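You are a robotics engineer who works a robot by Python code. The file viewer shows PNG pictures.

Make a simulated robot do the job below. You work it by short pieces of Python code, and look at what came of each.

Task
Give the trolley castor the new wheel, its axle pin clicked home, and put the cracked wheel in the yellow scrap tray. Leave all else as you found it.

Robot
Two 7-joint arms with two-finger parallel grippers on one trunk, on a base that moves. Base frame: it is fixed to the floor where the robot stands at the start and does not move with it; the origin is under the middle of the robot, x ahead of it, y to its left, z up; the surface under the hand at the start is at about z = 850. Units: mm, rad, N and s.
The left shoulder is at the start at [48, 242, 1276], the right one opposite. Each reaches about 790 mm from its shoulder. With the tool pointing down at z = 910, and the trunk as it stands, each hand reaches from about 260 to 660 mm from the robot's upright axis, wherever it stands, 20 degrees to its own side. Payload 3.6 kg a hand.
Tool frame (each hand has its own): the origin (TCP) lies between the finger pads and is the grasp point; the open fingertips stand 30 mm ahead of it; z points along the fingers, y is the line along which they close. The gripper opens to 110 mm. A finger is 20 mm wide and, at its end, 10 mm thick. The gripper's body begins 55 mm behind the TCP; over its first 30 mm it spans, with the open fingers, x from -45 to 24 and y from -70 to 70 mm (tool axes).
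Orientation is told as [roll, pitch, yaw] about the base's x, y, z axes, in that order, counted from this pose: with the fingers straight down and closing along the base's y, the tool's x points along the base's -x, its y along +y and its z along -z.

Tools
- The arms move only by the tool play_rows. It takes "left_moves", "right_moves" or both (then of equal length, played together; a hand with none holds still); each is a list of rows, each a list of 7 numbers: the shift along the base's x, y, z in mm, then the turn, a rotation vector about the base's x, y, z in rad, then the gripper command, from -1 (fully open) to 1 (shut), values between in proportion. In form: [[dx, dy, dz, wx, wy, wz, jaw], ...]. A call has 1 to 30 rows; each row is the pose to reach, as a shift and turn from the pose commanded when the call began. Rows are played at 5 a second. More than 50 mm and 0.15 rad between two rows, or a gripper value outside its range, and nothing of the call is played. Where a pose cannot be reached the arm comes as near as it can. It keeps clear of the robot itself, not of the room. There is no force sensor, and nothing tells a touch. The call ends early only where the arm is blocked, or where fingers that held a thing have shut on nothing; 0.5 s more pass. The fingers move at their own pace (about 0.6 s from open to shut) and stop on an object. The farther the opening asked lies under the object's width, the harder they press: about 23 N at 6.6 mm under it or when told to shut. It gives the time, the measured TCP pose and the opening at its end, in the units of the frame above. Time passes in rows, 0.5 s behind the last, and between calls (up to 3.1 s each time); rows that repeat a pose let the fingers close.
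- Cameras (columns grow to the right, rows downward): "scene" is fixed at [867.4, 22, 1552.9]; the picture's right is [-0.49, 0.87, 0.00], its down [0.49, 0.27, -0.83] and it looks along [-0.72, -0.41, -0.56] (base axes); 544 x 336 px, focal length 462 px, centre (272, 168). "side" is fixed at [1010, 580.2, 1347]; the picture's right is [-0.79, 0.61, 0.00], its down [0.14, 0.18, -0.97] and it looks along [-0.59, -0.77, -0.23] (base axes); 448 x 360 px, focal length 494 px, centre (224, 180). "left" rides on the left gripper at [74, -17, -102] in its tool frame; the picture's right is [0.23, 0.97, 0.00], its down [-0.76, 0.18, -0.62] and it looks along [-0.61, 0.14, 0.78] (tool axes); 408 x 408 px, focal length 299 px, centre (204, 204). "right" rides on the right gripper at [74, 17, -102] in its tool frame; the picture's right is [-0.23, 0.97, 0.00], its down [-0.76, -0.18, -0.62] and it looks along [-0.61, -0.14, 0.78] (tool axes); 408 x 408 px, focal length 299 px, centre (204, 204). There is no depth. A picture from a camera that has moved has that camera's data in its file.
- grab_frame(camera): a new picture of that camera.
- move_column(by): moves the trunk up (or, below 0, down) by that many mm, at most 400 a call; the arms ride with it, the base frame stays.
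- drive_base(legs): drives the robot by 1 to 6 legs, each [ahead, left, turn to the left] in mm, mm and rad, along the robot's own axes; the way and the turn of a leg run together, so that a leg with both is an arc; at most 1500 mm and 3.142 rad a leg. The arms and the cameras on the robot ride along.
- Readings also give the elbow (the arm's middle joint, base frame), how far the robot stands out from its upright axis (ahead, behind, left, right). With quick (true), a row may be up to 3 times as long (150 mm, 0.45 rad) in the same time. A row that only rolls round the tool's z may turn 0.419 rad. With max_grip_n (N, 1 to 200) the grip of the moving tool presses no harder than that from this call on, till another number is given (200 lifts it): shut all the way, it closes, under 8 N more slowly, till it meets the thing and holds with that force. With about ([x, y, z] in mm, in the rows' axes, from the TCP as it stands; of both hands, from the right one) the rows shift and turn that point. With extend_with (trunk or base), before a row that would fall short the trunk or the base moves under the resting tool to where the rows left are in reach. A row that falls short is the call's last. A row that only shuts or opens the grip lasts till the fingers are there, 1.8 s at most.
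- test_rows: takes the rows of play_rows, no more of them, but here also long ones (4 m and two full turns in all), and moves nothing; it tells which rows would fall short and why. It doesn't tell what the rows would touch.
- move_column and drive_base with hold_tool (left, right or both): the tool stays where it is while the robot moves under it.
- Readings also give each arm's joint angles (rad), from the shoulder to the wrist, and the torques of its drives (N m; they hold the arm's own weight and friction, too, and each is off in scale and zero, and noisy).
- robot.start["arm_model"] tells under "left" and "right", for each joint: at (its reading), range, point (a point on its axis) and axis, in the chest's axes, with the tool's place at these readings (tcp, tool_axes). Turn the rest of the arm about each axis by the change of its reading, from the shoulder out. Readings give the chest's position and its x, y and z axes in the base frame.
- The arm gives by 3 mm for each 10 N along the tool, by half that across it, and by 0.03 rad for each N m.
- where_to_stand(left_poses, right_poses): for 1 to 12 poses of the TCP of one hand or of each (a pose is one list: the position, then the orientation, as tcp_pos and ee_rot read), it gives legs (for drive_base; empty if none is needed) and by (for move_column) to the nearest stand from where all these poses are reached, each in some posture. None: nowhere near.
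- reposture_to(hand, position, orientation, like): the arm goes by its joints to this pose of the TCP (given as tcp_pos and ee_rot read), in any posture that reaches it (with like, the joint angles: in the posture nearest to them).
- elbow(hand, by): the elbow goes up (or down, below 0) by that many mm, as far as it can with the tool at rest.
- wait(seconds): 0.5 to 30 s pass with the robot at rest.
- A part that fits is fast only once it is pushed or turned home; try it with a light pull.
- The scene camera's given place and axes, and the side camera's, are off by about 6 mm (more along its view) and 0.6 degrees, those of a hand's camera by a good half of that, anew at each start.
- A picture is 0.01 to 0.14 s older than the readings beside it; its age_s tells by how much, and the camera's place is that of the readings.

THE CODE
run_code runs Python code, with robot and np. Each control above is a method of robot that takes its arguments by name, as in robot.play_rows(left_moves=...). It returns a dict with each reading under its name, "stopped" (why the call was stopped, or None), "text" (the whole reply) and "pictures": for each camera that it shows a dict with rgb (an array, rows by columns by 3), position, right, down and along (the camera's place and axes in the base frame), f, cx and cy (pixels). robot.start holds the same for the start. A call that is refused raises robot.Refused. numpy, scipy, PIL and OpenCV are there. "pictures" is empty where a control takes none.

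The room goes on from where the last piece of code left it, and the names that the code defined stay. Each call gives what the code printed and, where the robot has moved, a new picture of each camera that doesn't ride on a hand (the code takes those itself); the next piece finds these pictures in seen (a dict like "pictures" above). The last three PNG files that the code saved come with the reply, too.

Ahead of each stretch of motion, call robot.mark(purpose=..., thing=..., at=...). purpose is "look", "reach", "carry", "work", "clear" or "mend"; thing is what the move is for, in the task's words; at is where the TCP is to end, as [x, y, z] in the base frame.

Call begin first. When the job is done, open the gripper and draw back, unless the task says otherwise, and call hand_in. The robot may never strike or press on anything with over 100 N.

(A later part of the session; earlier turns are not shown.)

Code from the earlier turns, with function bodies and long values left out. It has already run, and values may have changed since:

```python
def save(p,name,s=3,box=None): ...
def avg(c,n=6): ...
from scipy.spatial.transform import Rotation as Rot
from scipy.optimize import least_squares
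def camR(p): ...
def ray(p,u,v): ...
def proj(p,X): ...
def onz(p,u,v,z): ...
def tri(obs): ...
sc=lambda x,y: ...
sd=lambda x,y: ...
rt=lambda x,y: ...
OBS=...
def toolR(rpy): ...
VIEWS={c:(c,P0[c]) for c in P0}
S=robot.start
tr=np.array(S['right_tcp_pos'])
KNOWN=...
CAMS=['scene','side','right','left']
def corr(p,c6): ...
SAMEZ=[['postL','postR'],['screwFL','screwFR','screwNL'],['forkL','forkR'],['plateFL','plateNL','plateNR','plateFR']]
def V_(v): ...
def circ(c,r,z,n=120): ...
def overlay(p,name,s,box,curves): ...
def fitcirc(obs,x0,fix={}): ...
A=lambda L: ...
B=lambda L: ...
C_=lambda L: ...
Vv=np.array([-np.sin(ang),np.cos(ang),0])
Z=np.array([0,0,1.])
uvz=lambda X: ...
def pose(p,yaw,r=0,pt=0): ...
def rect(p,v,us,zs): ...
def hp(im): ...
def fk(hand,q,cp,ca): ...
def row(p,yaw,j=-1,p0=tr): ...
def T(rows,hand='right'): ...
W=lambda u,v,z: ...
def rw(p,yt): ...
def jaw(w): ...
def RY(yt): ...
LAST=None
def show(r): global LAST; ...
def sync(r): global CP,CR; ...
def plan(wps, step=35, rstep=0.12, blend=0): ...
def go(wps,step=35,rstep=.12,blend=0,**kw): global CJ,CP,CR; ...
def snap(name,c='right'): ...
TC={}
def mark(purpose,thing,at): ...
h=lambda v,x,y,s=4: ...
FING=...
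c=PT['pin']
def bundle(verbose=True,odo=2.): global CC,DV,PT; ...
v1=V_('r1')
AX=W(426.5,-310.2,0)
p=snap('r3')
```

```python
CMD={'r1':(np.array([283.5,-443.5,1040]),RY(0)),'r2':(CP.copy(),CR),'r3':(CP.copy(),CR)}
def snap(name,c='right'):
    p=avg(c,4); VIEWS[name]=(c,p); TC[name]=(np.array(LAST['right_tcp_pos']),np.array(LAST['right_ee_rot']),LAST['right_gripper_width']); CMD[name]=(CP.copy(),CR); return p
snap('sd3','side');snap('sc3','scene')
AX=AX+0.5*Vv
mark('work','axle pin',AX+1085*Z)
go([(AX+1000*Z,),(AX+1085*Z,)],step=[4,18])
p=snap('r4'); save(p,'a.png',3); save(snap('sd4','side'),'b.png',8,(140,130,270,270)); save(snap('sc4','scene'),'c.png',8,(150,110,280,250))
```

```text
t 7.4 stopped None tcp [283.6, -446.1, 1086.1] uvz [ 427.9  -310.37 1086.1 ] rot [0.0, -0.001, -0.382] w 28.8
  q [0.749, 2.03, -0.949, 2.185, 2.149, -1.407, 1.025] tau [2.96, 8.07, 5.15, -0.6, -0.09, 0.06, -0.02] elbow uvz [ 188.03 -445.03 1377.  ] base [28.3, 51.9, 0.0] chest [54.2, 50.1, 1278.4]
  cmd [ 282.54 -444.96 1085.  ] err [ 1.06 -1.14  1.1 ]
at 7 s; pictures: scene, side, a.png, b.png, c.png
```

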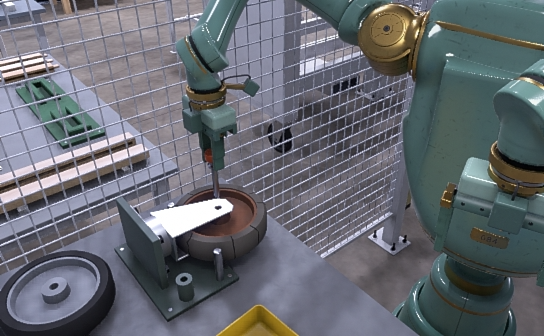

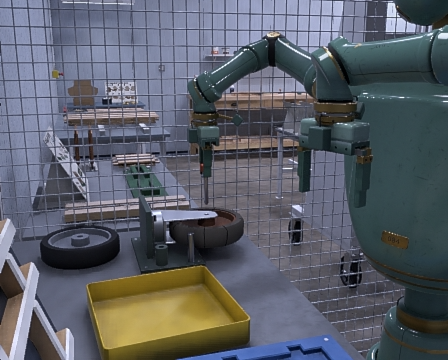

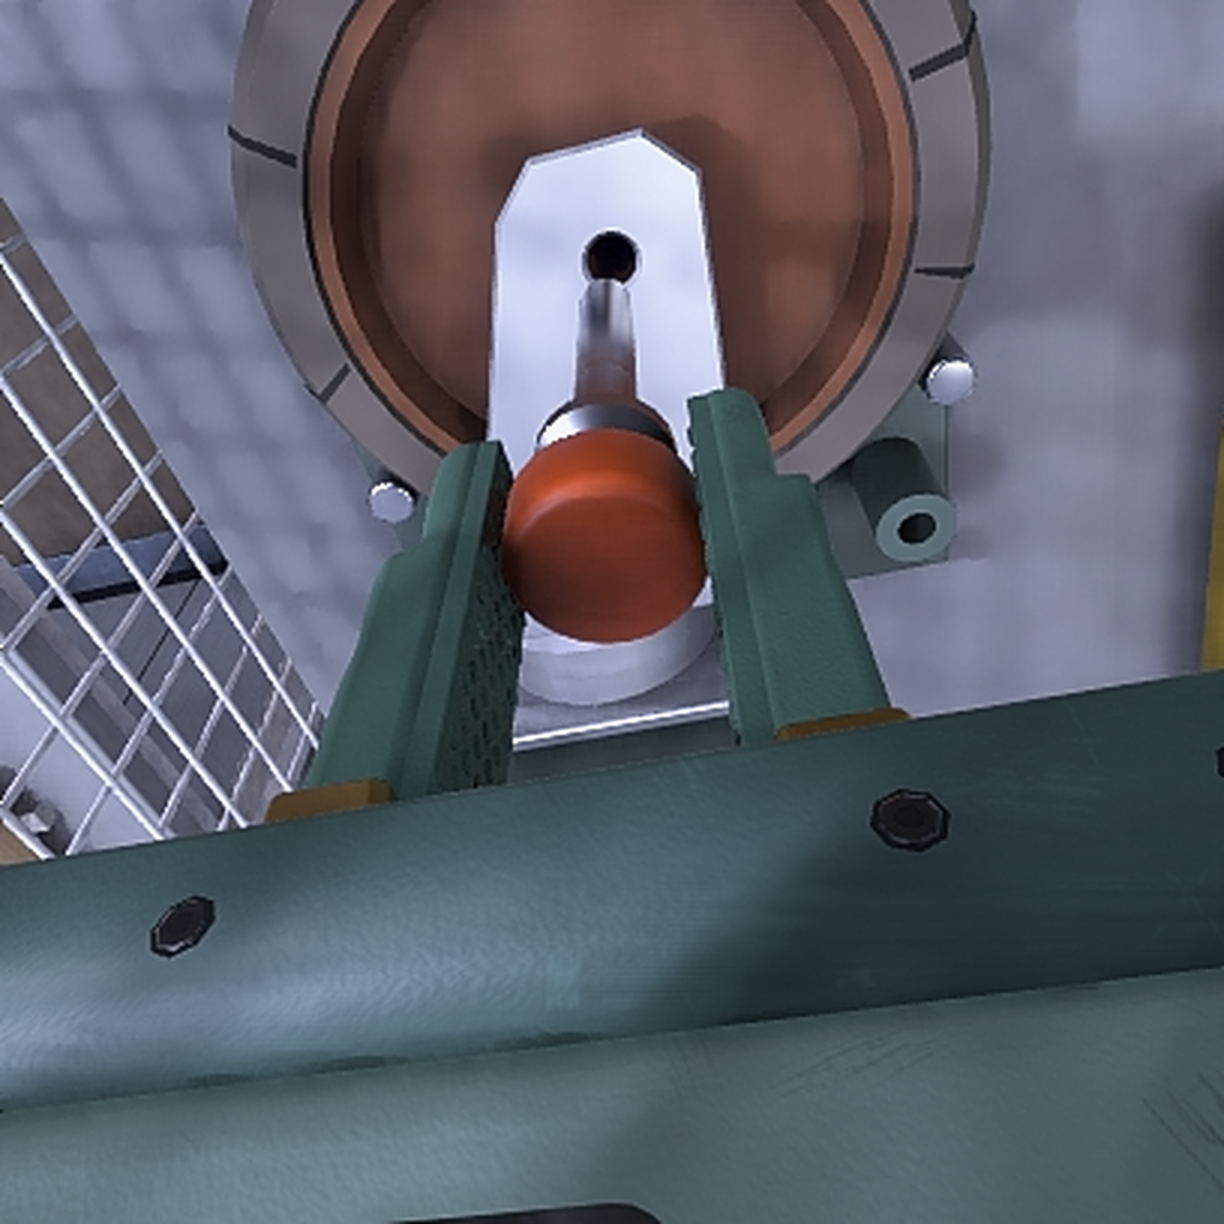

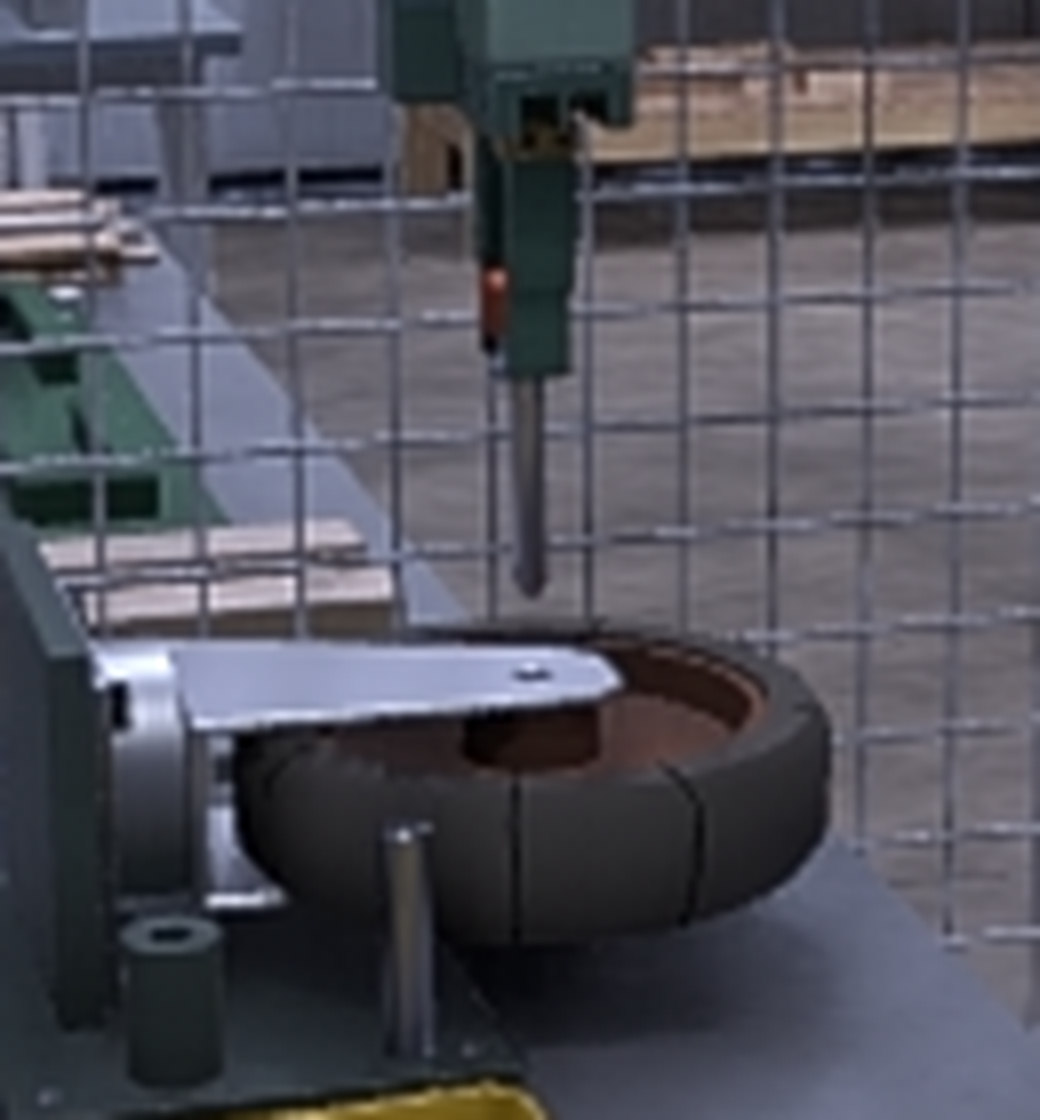

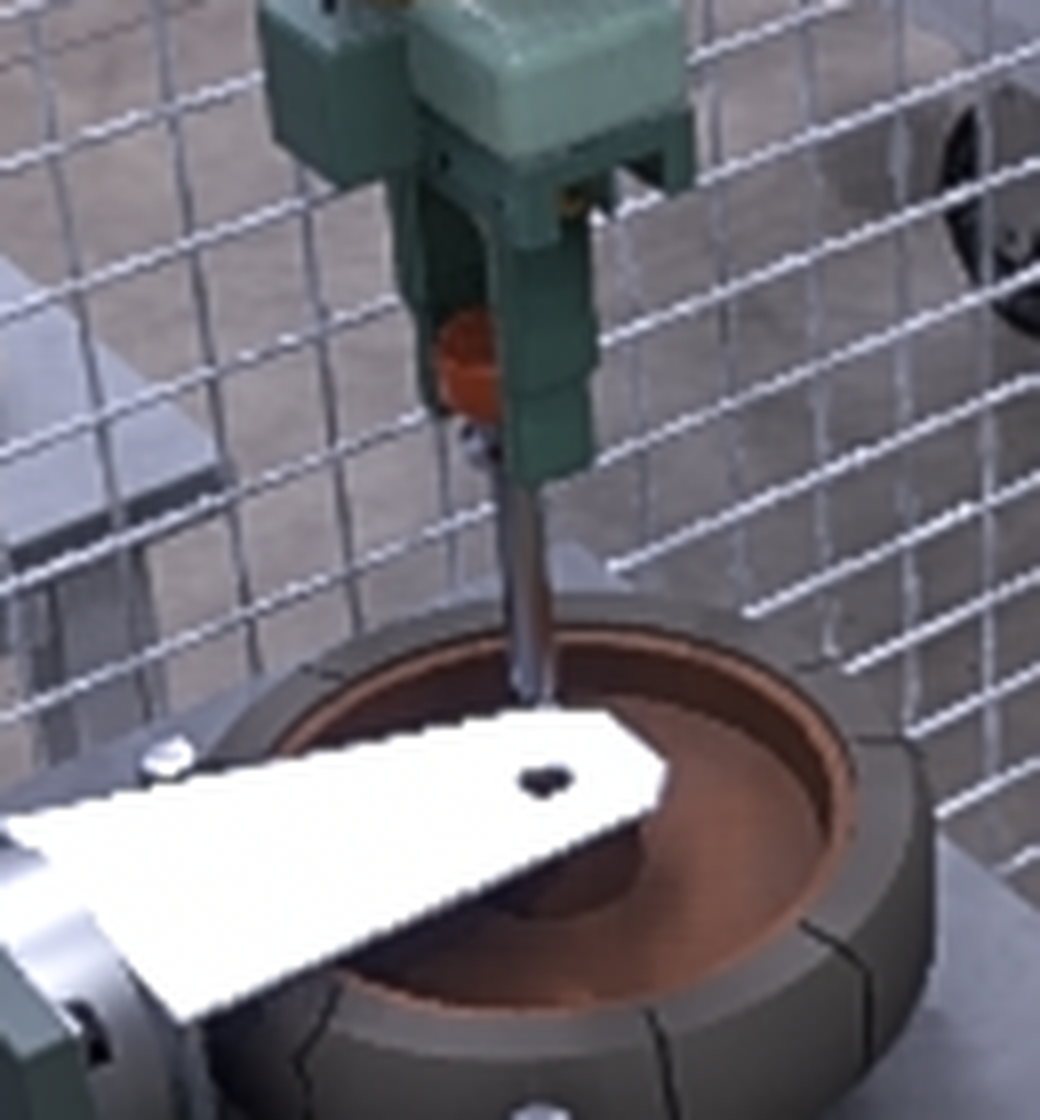

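```python
g=lambda v,x,y:(v,(x/3,y/3))
OBS['postL']+= [g('r4',951,381),g('r3',1091,589),g('r2',1095,592)]
OBS['postR']+= [g('r4',392,501)]
OBS['holder']+= [g('r4',916.5,527)]
OBS['hole']=[g('r4',610,258),('scene',(150+546/8,110+780/8)),('side',(140+532/8,130+673/8))]
OBS['tipA']=[h('r1',852,236),g('r2',660,274),g('r3',652,272),g('r4',640,128)]
OBS['tipB']=[h('r1',667,284),g('r2',479,317),g('r3',471,315),g('r4',525,160)]
OBS['tipC']=[h('r1',948,298),g('r2',753,332),g('r3',746,330),g('r4',700,171)]
OBS['crack4']+=[g('r2',1092,187),g('r3',1085,186)]
OBS['crack5']=[h('r1',304,285),g('r2',120,312),g('r3',116,312)]
OBS['pintip']=[('scene',(150+537/8,110+708/8)),('side',(140+531/8,130+597/8))]
import inspect
FING+=[('r2',1,-1,(456/3,450/3)),('r2',1,1,(736/3,389/3)),('r3',1,-1,(501/3,440/3)),('r3',1,1,(688/3,399/3))]
def bundle(verbose=True,odo=1.):
    global CC,PT,DV
    keys=[k for k in OBS if len(OBS[k])>1]
    X0=[tri([(VIEWS[v][1],np.array(uv)) for v,uv in OBS[k]])[0] for k in keys]
    used={v for k in keys for v,_ in OBS[k]}
    hv=sorted(v for v in used if VIEWS[v][0]=='right');n0=30+6*len(hv);m=np.array([1,1,1,.001,.001,.001])
    def res(x):
        C={c:x[6*i:6*i+6]*m for i,c in enumerate(CAMS)}
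        V={v:corr(p,C[c]) for v,(c,p) in VIEWS.items() if v in used}; r=[]
        for v,sx,sy,uv in FING:
            t,e,w=TC[v]; r+=list((proj(V[v],t+toolR(e)@[sx*(10+x[24]),sy*(w/2+x[25]),30+x[26]])-uv)/.7)
        r+=list(x[24:27]/.7)
        Ro=Rot.from_euler('z',x[29]*.001).as_matrix();to=np.r_[x[27:29],0];r+=list(x[27:30]/odo)
        q=V['right'];q['position']=Ro@q['position']+to
        for a in('right','down','along'):q[a]=Ro@q[a]
        for i,v in enumerate(hv):
            d=x[30+6*i:36+6*i];V[v]=corr(V[v],d*m);r+=list(d/[.6,.6,.6,1.2,1.2,1.2])
        X=dict(zip(keys,x[n0:].reshape(-1,3)))
        for k in keys:
            for v,uv in OBS[k]: r+=list((proj(V[v],X[k])-uv)/0.35)
        for v,Xk,uv,s in KNOWN: r+=list((proj(V[v],Ro@Xk+to)-uv)/s)
        for c in CAMS:
            s=1 if c in('scene','side') else .55
            r+=list(C[c]/(np.array([4,4,7,.007,.007,.007])*s))
        for g_ in SAMEZ:
            for k in g_[1:]: r.append((X[k][2]-X[g_[0]][2])/.3)
        res.V=V
        return np.array(r)
    o=least_squares(res,np.r_[np.zeros(n0),np.ravel(X0)],loss='soft_l1',f_scale=1.5);res(o.x);DV=res.V
    CC={c:o.x[6*i:6*i+6]*m for i,c in enumerate(CAMS)}
    PT=dict(zip(keys,o.x[n0:].reshape(-1,3)))
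    if verbose:
        print('cost',o.cost,len(o.fun),'fing',o.fun[:2*len(FING)].round(1)); print(o.x[:18].reshape(3,6),o.x[24:30]);print(hv,o.x[30:n0].reshape(-1,6))
        for k in keys: print(k,uvz(PT[k]),np.ravel([proj(res.V[v],PT[k])-uv for v,uv in OBS[k]]).round(1))
bundle()
def tcp_from(v,cam):
    t,e,w=TC[v];p=V_(v);M=camR(cam)@np.linalg.inv(camR(p)); return cam['position']+M@(t-p['position']),M@toolR(e)
for v in ['r1','r2','r3','r4']:
    t,R=tcp_from(v,DV[v]);p=VIEWS[v][1];print(v,uvz(t),'cmd',uvz(CMD[v][0]),'axis',uvz(R[:,2])*100,'mount',toolR(TC[v][1]).T@(p['position']-TC[v][0]))
overlay(DV['r4'],'a.png',8,(160,50,340,210),[circ(PT['hole'],6.5,PT['hole'][2],30),circ(PT['holder'],7,PT['holder'][2],30),circ(PT['holder'],15,PT['holder'][2],40)])
```

```text
cost 80.03568546301216 263 fing [-1.8 -0.5 -0.9 -0.6 -1.   0.3 -1.1  0.3  4.3 -3.7  3.7 -3.5  5.   3.9  4.4  4.4 -1.2  0.1 -2.9  0.6]
[[-2.96  3.04  7.31 -7.84 -7.16  5.32]
 [ 0.19  0.28  3.06 -5.64  0.96  3.28]
 [ 0.36  1.17  3.46  1.02  0.6   2.48]] [-0.45  0.53  0.29 -0.22 -0.24 -0.67]
['r1', 'r2', 'r3', 'r4', 'right'] [[ 0.34 -0.96 -0.75  1.11  0.94 -0.31]
 [-0.3   0.78  0.41 -0.23  0.67 -0.57]
 [-0.42 -0.5   0.54  0.26 -0.85 -0.13]
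 [ 0.61  0.25  0.02 -0.48 -0.05  0.46]
 [ 0.02  0.15 -0.1  -0.23 -0.23  0.72]]
pin [ 425.21 -308.89  980.46] [ 0.3  0.   0.2  0.2 -0.   0.1]
postL [ 488.06 -220.15  933.45] [-0.1 -0.1 -0.7 -0.4  0.2  0.   0.   0.4 -0.2 -0.1 -0.2 -0.1  0.2 -0.3]
postR [ 487.9  -398.08  933.5 ] [ 0.   0.3  0.1 -0.1 -0.2  0.1]
holder [ 560.29 -224.55  904.13] [-0.  -0.   0.1  0.2  0.1 -0.1 -0.1  0.2]
screwFL [ 600.37 -214.97  860.14] [-0.1 -0.1  0.1  0.1  0.   0. ]
screwFR [ 603.61 -418.67  860.12] [-0.   0.1  0.1 -0.2]
screwNL [ 469.87 -214.05  860.16] [-0.1  0.   0.1  0.1]
forkL [ 541.52 -289.67  948.56] [-0.1 -0.   0.1 -0.5  0.   0.   0.  -0. ]
forkR [ 541.57 -383.73  948.68] [-0.1  0.1 -0.5 -0.   0.6 -0.3]
plateFL [ 589.27 -264.64  983.15] [-0.1 -0.1 -0.1  0.1  0.  -0.1]
plateNL [ 576.8  -264.95  983.02] [ 0.  -0.2  0.3  0.1  0.   0.2]
plateNR [ 576.76 -422.64  983.23] [-0.2  0.1  0.  -0.1]
plateFR [ 589.53 -424.06  983.15] [-0.3 -0.3  0.1 -0.1]
baseFL [ 614.34 -199.56  858.09] [ 0.1  0.1 -0.2 -0.3 -0.  -0.1]
hub [ 750.96 -359.98  902.83] [ 0.2  0.  -0.1  0.2 -0.1  0.1]
trayNR [488.76 -94.21 899.94] [ 0. -0. -0.  0.]
crack1 [ 449.67 -231.17  940.98] [-0.   0.2  0.1 -0.3 -0.7 -0.7]
crack3 [ 503.28 -283.83  940.96] [-0.1 -0.   0.1  0.1  0.4  0.1]
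crack4 [ 403.17 -231.28  941.06] [-0.1 -0.4  0.1  0.4  0.2  0.3 -0.2 -0. ]
hole [ 425.01 -309.32  949.09] [-0.   0.1  0.3 -0.   0.1  0.2]
tipA [ 397.48 -295.27  950.28] [-0.1 -0.1 -0.2 -0.   0.2  0.   0.1  0. ]
tipB [ 398.38 -323.76  946.91] [ 0.2  0.1 -0.6 -0.1  0.1  0.   0.3  0.1]
tipC [ 410.25 -283.11  947.73] [-0.1  0.5 -0.1 -0.1  0.1 -0.   0.1 -0.4]
crack5 [ 386.25 -379.5   941.98] [-0.3 -0.3  0.3  0.3 -0.1 -0. ]
pintip [ 427.59 -306.01  976.23] [ 0.3 -0.3 -0.5  0.3]
r1 [ 425.41 -307.13 1039.2 ] cmd [ 426.85 -307.99 1040.  ] axis [   0.4    -0.22 -100.  ] mount [  73.43   16.34 -101.02]
r2 [ 427.59 -308.76  983.48] cmd [ 426.5 -310.2  984. ] axis [   0.33   -0.19 -100.  ] mount [  76.14   16.51 -101.16]
r3 [ 426.18 -309.74  983.64] cmd [ 426.5 -310.2  984. ] axis [   0.06   -0.07 -100.  ] mount [  74.59   18.27 -101.27]
r4 [ 428.29 -309.84 1086.28] cmd [ 426.5 -309.7 1085. ] axis [   0.15    0.01 -100.  ] mount [  76.58   17.58 -100.98]
at 7 s; pictures: a.png
```

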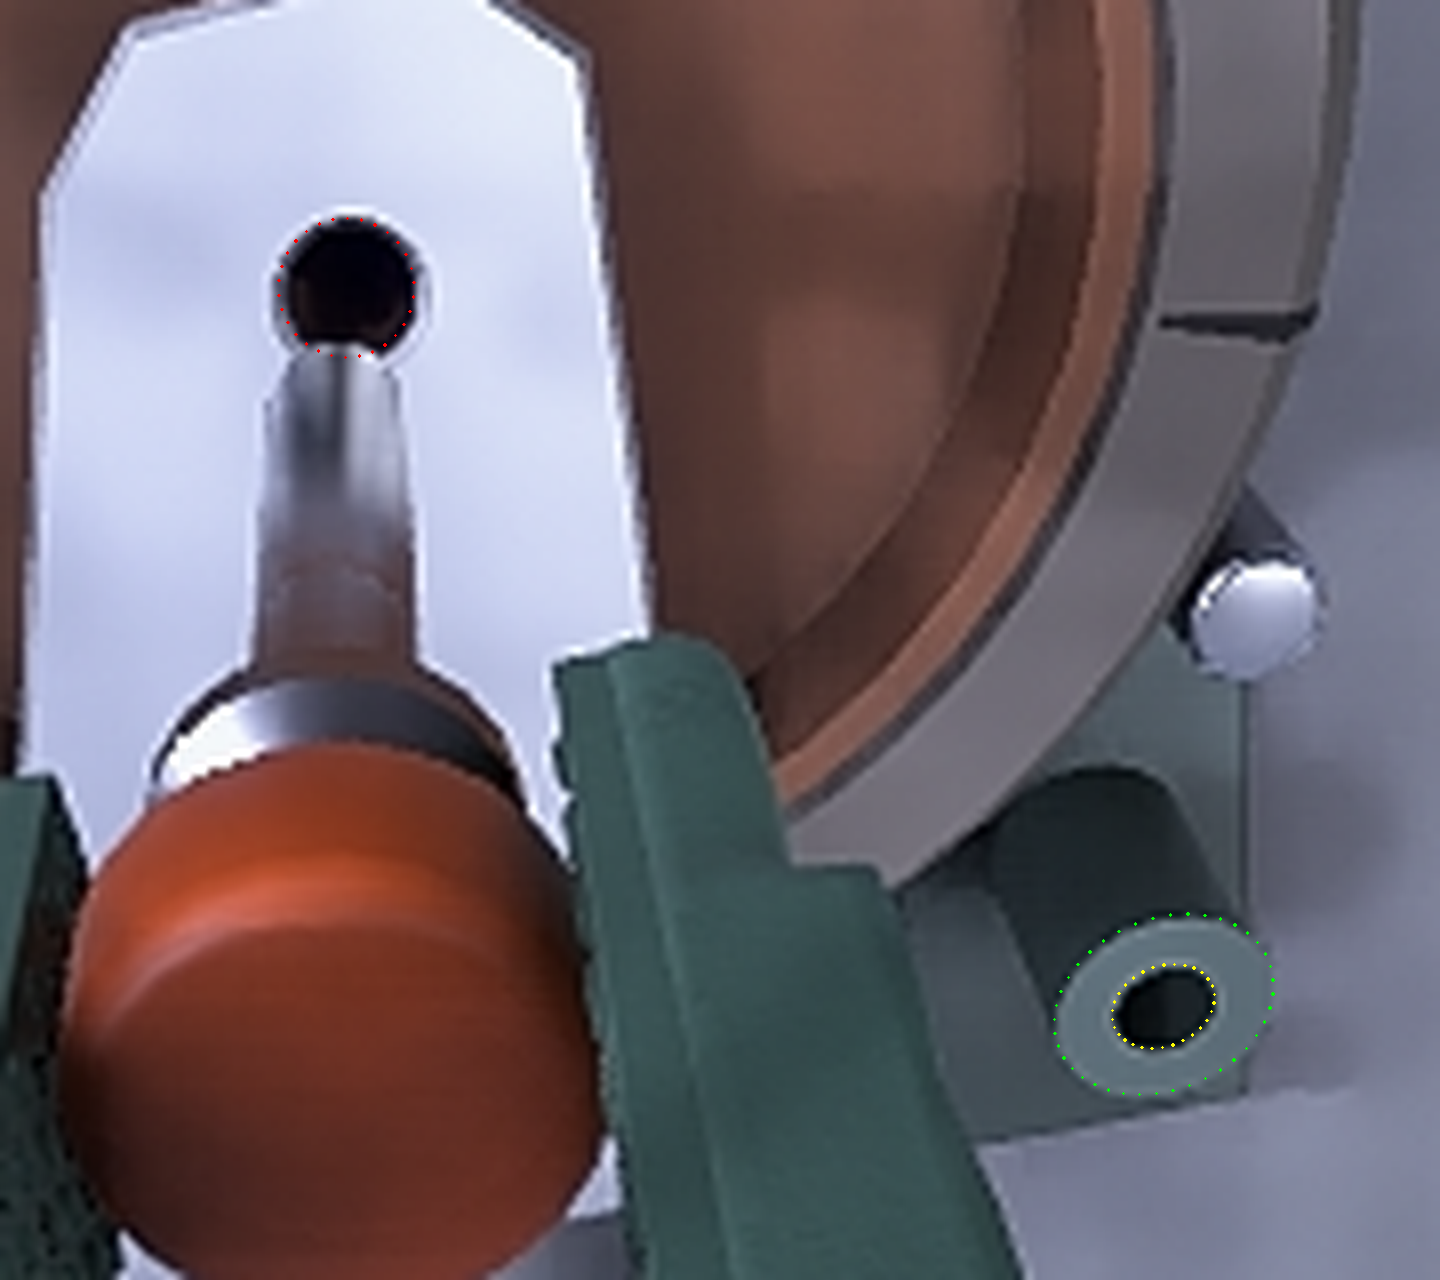

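```python
HO=AX+(PT['holder']-PT['hole'])*[1,1,0]
mark('carry','axle pin',HO+972*Z)
go([(AX*.3+HO*.7+1080*Z,),(HO+1055*Z,),(HO+1024*Z,)],step=[35,30,16],blend=.8)
p=snap('r5'); save(p,'a.png',6,(100,20,320,240)); save(snap('sd5','side'),'b.png',12,(120,190,210,280)); save(snap('sc5','scene'),'c.png',10,(130,210,240,320))
```

```text
t 9.6 stopped None tcp [438.5, -415.5, 1023.9] uvz [ 560.66 -224.9  1023.9 ] rot [0.0, -0.001, -0.382] w 28.8
  q [0.675, 1.248, -0.571, 1.737, 2.002, -2.044, 1.401] tau [13.32, 8.79, 6.34, 1.73, 0.0, -0.01, 0.0] elbow uvz [ 324.81 -392.81 1198.7 ] base [28.3, 51.9, 0.0] chest [53.4, 49.9, 1277.1]
  cmd [ 439.53 -415.95 1024.  ] err [-1.03  0.45 -0.1 ]
at 10 s; pictures: scene, side, a.png, b.png, c.png
```

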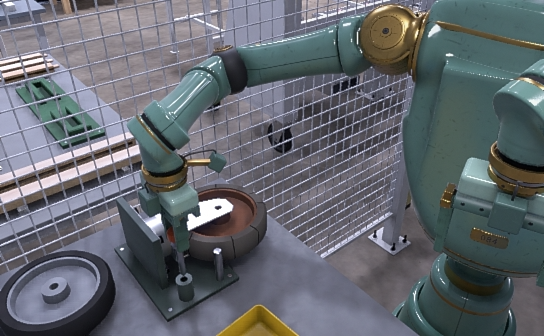

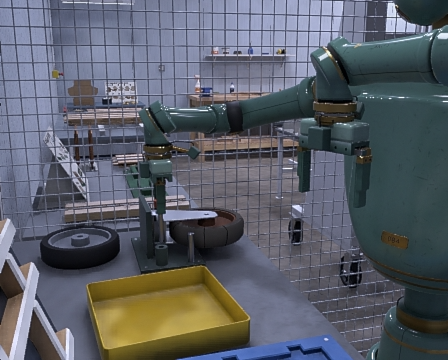

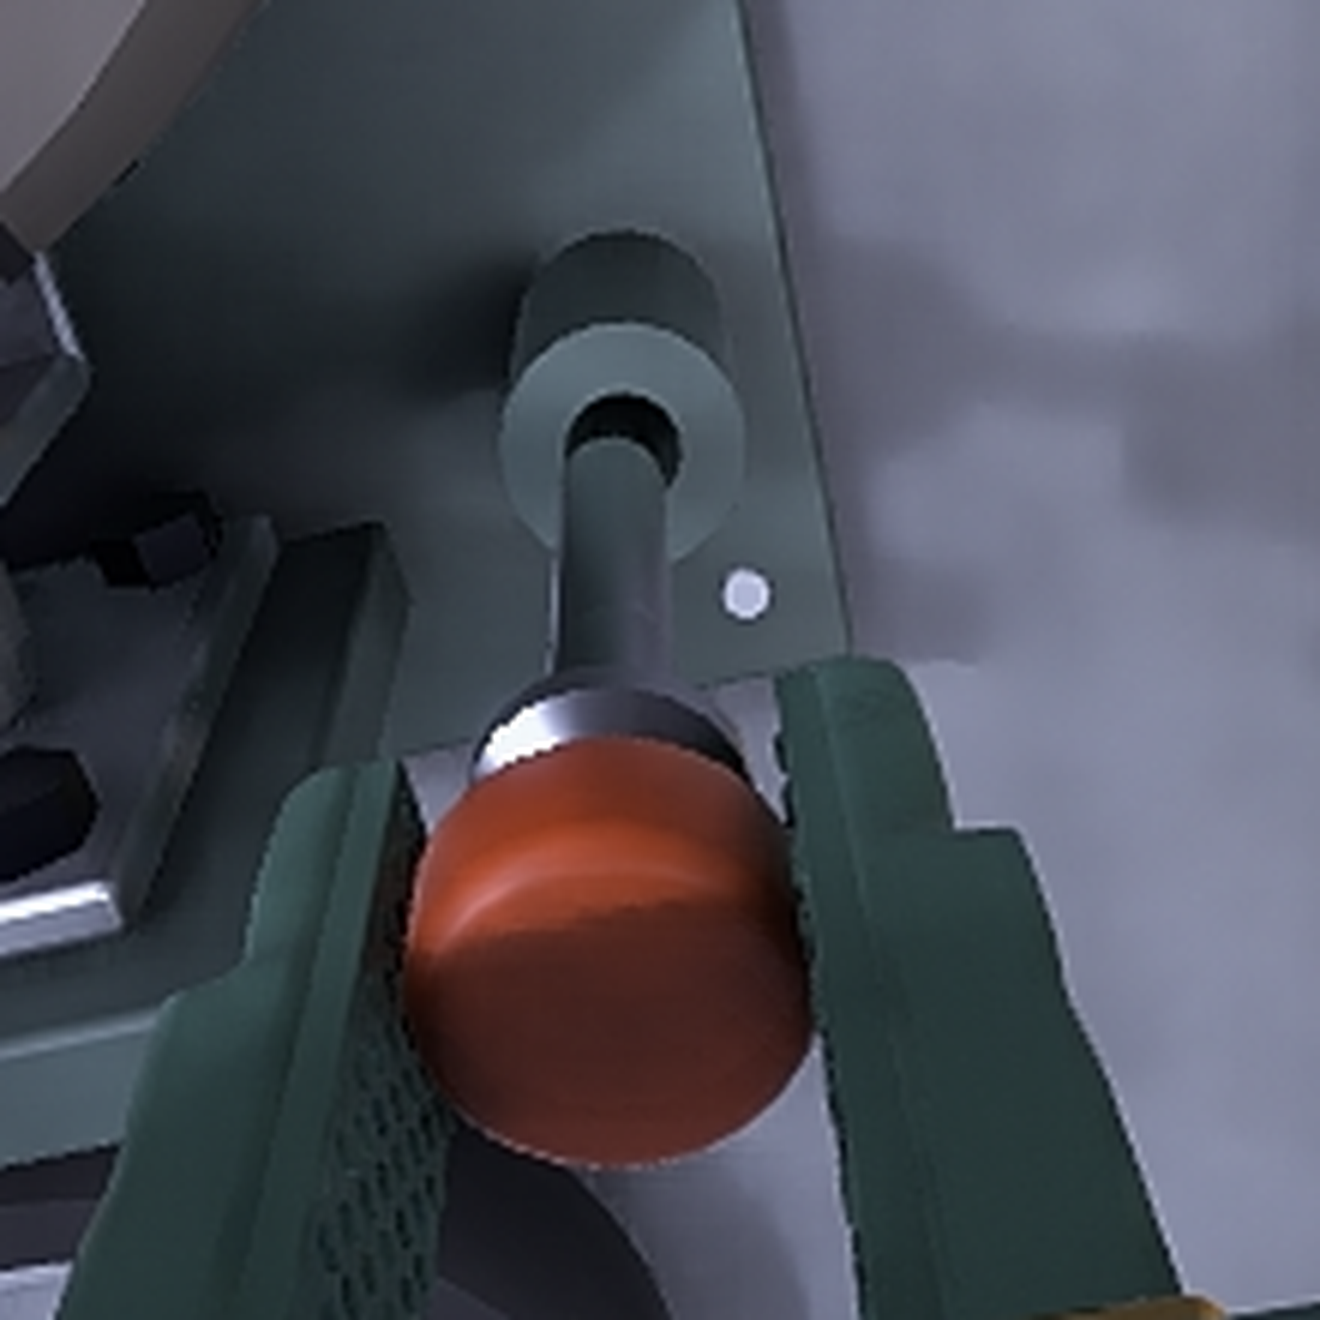

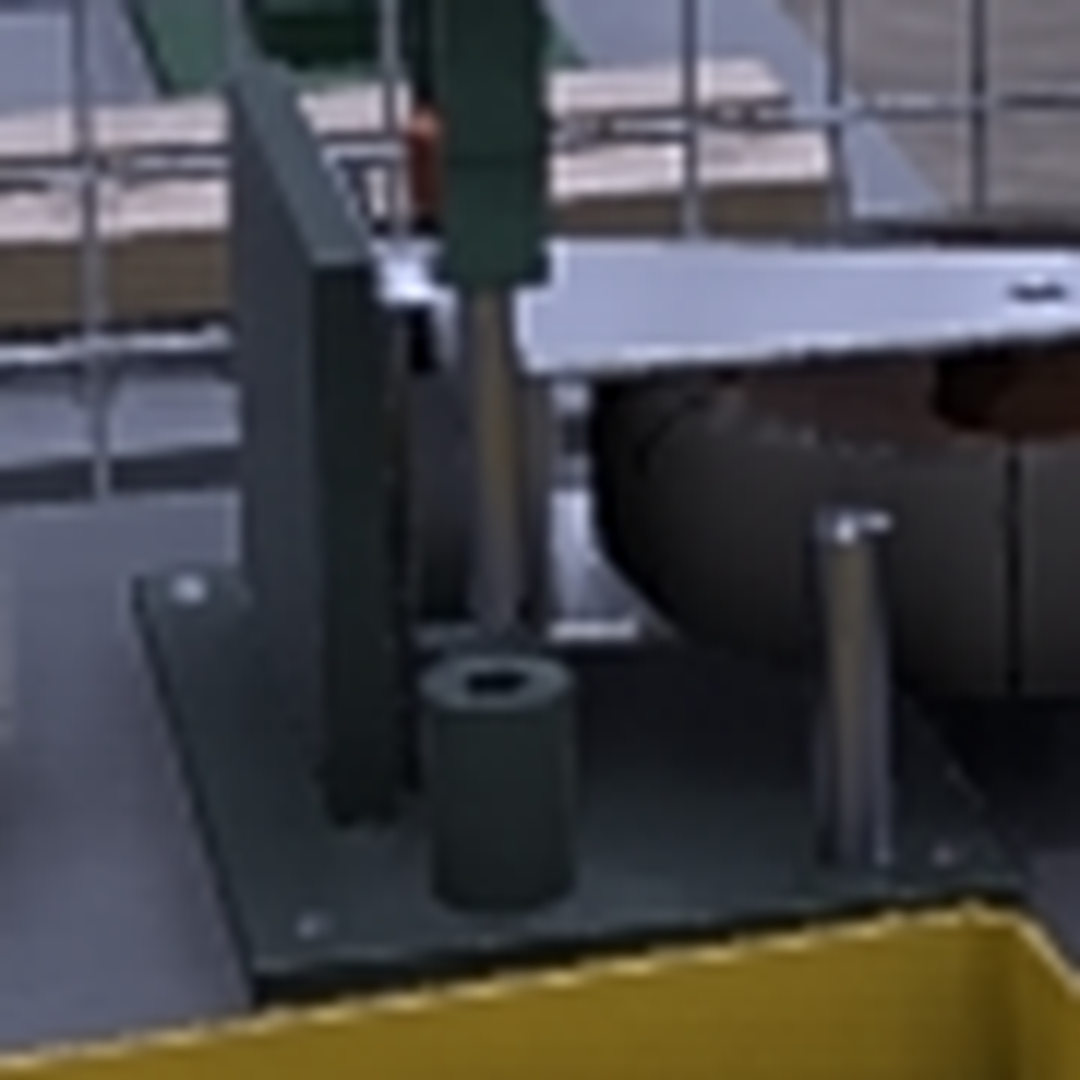

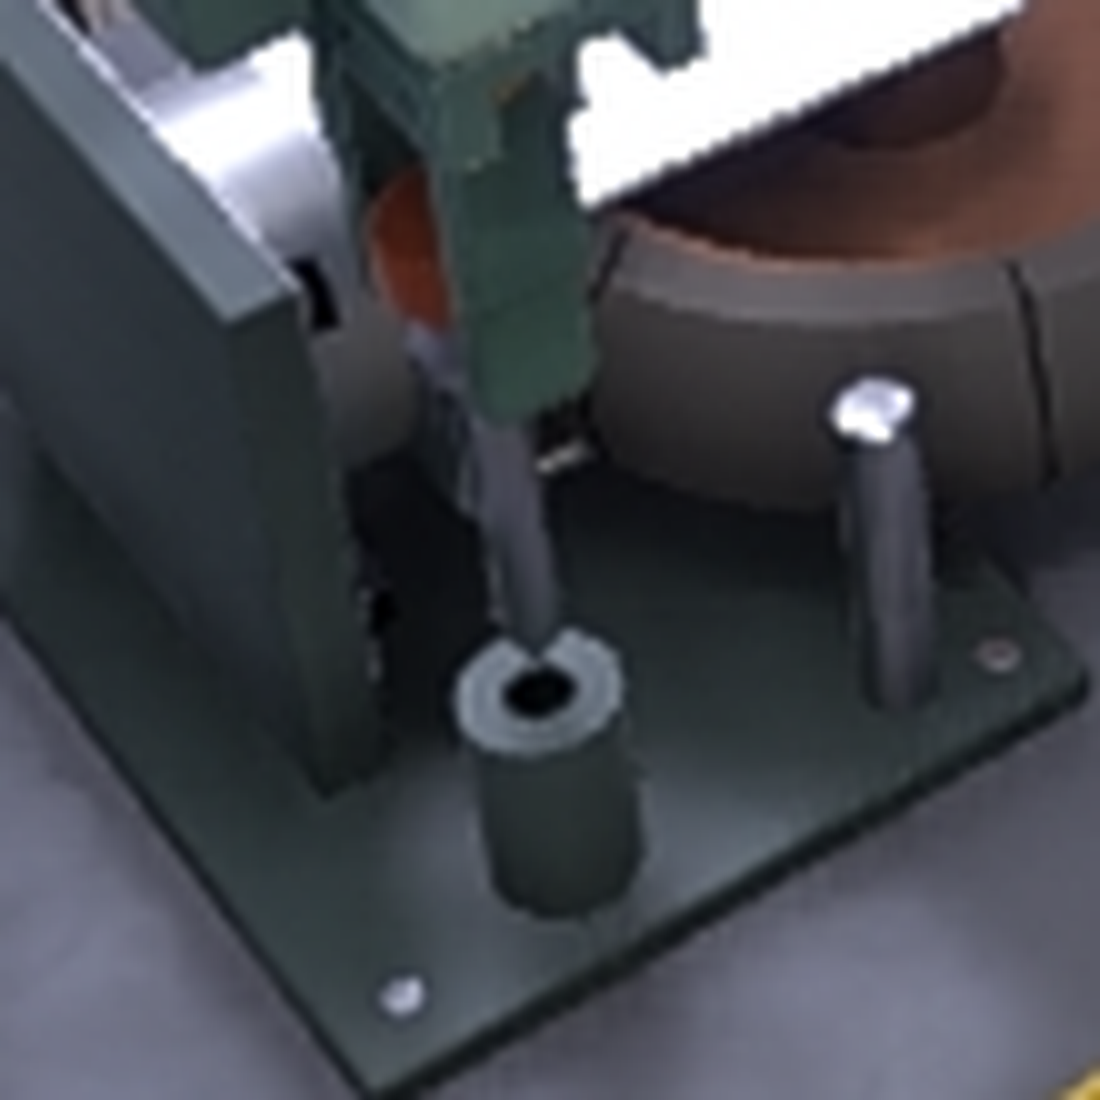

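```python
HO=HO+0.6*Vv
go([(HO+1012*Z,),(HO+980*Z,),(HO+972*Z,)],step=[8,12,5])
p=snap('r6'); save(p,'a.png',6,(100,20,320,240)); save(snap('sd6','side'),'b.png',12,(120,190,210,280))
```

```text
t 11.5 stopped None tcp [438.7, -415.7, 972.9] uvz [ 560.92 -225.01  972.9 ] rot [0.0, -0.001, -0.382] w 28.8
  q [0.574, 1.196, -0.572, 1.684, 1.852, -1.902, 1.3] tau [12.33, 9.16, 6.69, 1.85, -0.05, 0.1, -0.04] elbow uvz [ 321.51 -382.83 1172.7 ] base [28.3, 51.9, 0.0] chest [53.4, 50.0, 1277.1]
  cmd [ 439.75 -415.39  972.  ] err [-1.05 -0.31  0.9 ]
at 11 s; pictures: scene, side, a.png, b.png
```

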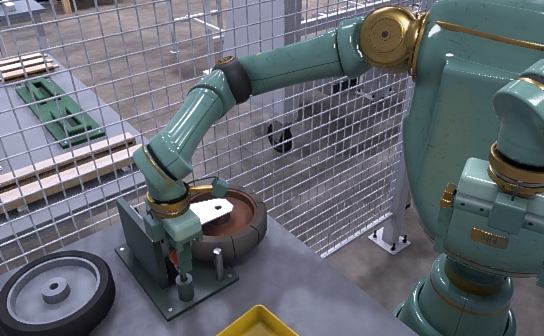

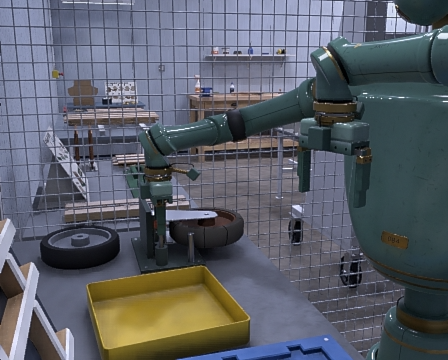

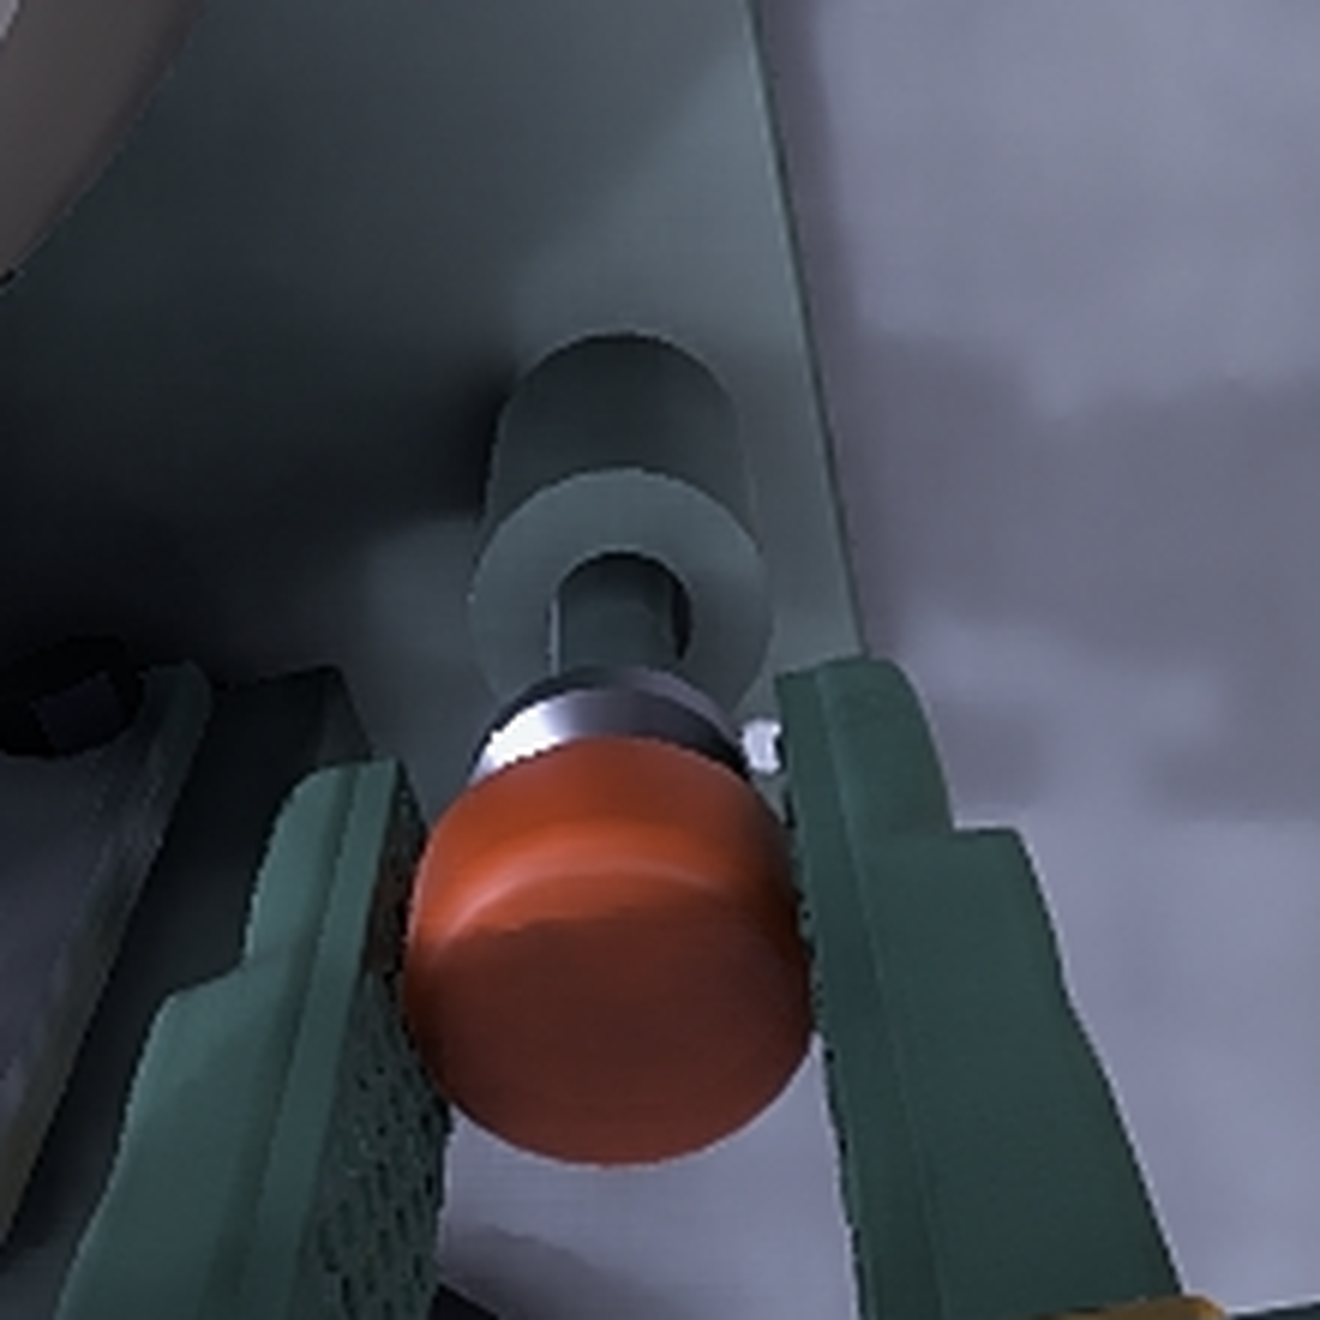

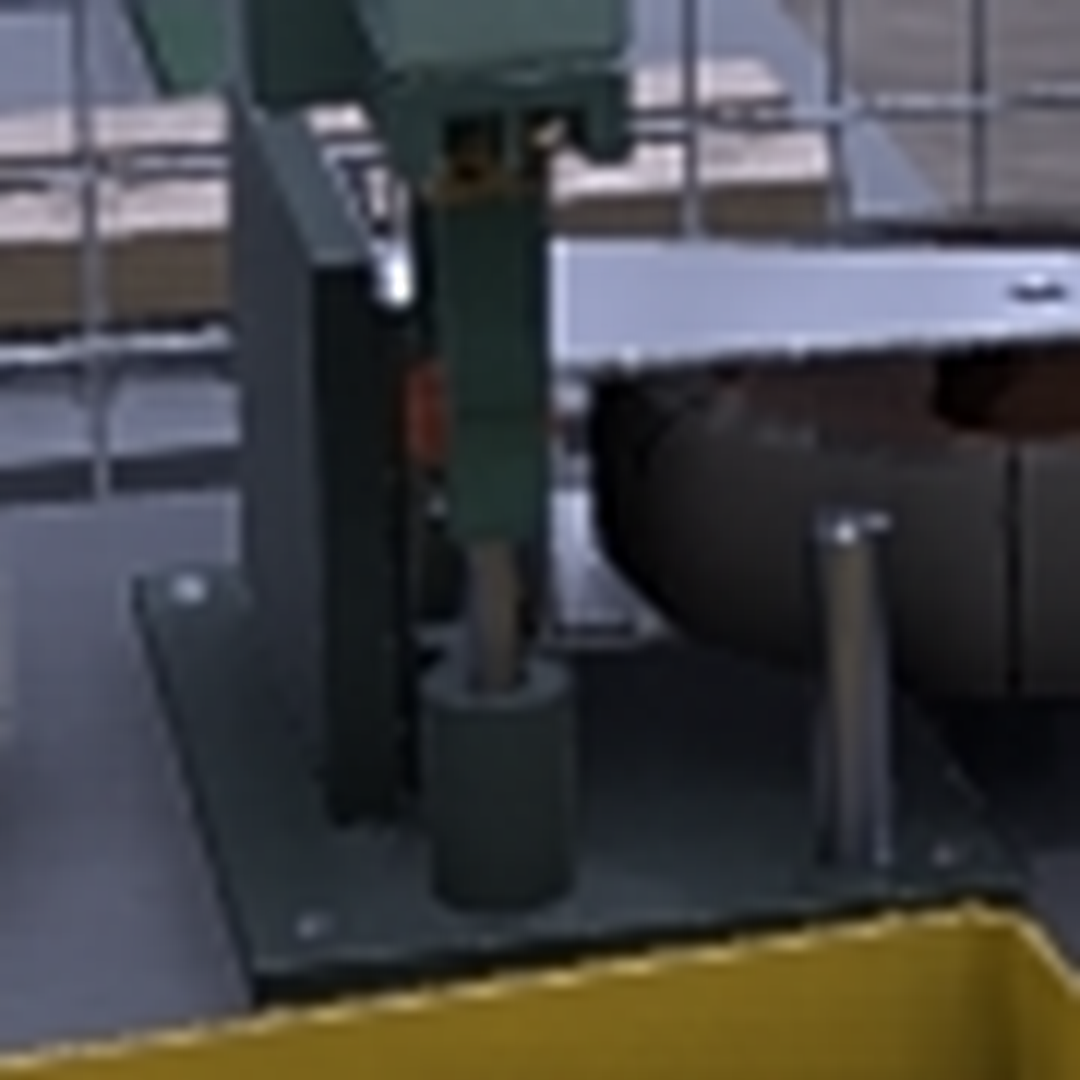

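```python
a4=lambda L:np.array(L)/4; a3=lambda L:np.array(L)/3
def fc(name,obs,r,z):
    x,e=fitcirc(obs,[AX[0],AX[1],r,z]); print(name,uvz(np.r_[x[:2],x[3]]),'R',round(x[2],1),'e',round(e,2))
sv,dv=V_('scene'),V_('side'); s8=lambda L:np.array(L)/8+[100,170]
fc('rim inner top',[(DV['r1'],a4([(360,300),(400,120),(490,0),(385,455),(470,595),(1252,300),(1215,125),(1140,5),(1225,455),(1165,575)])),(DV['r3'],a3([(175,300),(205,165),(320,0),(205,450),(290,565),(1037,300),(1005,150),(890,5),(1000,450),(900,585)])),(DV['r4'],a3([(330,190),(360,70),(420,0),(360,305),(450,410),(893,180),(860,55),(860,320),(790,410)])),(sv,s8([(1050,170),(1160,218),(1232,320),(780,222)]))],73,937)
fc('web edge',[(DV['r1'],a4([(412,300),(450,125),(545,0),(1203,300),(1165,115),(1075,0),(1175,440),(540,605)])),(DV['r3'],a3([(231,300),(265,150),(385,0),(300,535),(982,300),(945,135),(830,0),(940,445),(870,540)])),(DV['r4'],a3([(863,180),(830,55),(775,0),(830,305)])),(sv,s8([(1040,215),(1150,258),(1220,340)]))],70,924)
fc('tyre top outer',[(DV['r1'],a4([(1390,300),(1352,0),(1350,455),(215,250),(250,20),(350,620)])),(DV['r3'],a3([(1180,200),(1140,0),(1125,460),(28,285),(70,0),(190,615)])),(DV['r4'],a3([(976,130),(948,0),(955,275),(245,140),(265,0),(322,395)])),(sv,s8([(900,580),(1060,560),(1240,462),(1310,330)]))],94,940)
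```

```text
rim inner top [ 424.91 -308.6   936.41] R 72.7 e 1.7
web edge [ 424.97 -309.18  924.03] R 68.7 e 1.9
tyre top outer [ 424.6  -309.12  940.45] R 93.7 e 0.77
at 11 s; pictures: none, as the robot has not moved
```

```python
mark('clear','axle pin',HO+1020*Z)
go([(CP,None,jaw(46))]); snap('r7')
G=W(425.3,-394.6,0)
mark('reach','cracked wheel',G+956*Z)
go([(HO+1030*Z,),(G+1015*Z,None,jaw(48)),(G+975*Z,),(G+956*Z,)],step=[25,40,22,9],blend=.8)
p=snap('r8'); save(VIEWS['r7'][1],'a.png',4,(100,20,320,240)); save(p,'b.png',3); save(snap('sc8','scene'),'c.png',8,(100,150,280,330))
```

```text
t 12.0 stopped None tcp [439.1, -415.6, 973.5] uvz [ 561.26 -224.77  973.5 ] rot [0.0, -0.001, -0.382] w 45.7
  q [0.576, 1.196, -0.572, 1.686, 1.852, -1.904, 1.304] tau [12.81, 8.5, 5.96, 1.89, -0.01, 0.01, 0.01] elbow uvz [ 321.51 -382.83 1172.7 ] base [28.3, 51.9, 0.0] chest [53.3, 50.1, 1277.2]
  cmd [ 439.75 -415.39  972.  ] err [-0.65 -0.21  1.5 ]
t 14.8 stopped None tcp [249.5, -522.9, 956.4] uvz [ 424.47 -394.33  956.4 ] rot [-0.002, -0.003, -0.38] w 48.8
  q [0.447, 1.93, -1.183, 1.904, 1.925, -0.853, 0.606] tau [3.08, 10.71, 4.08, -0.34, -0.04, -0.12, 0.01] elbow uvz [ 228.96 -440.01 1358.  ] base [28.3, 51.9, 0.0] chest [53.2, 49.9, 1277.1]
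  cmd [ 250.17 -523.45  956.  ] err [-0.67  0.55  0.4 ]
at 15 s; pictures: scene, side, a.png, b.png, c.png
```

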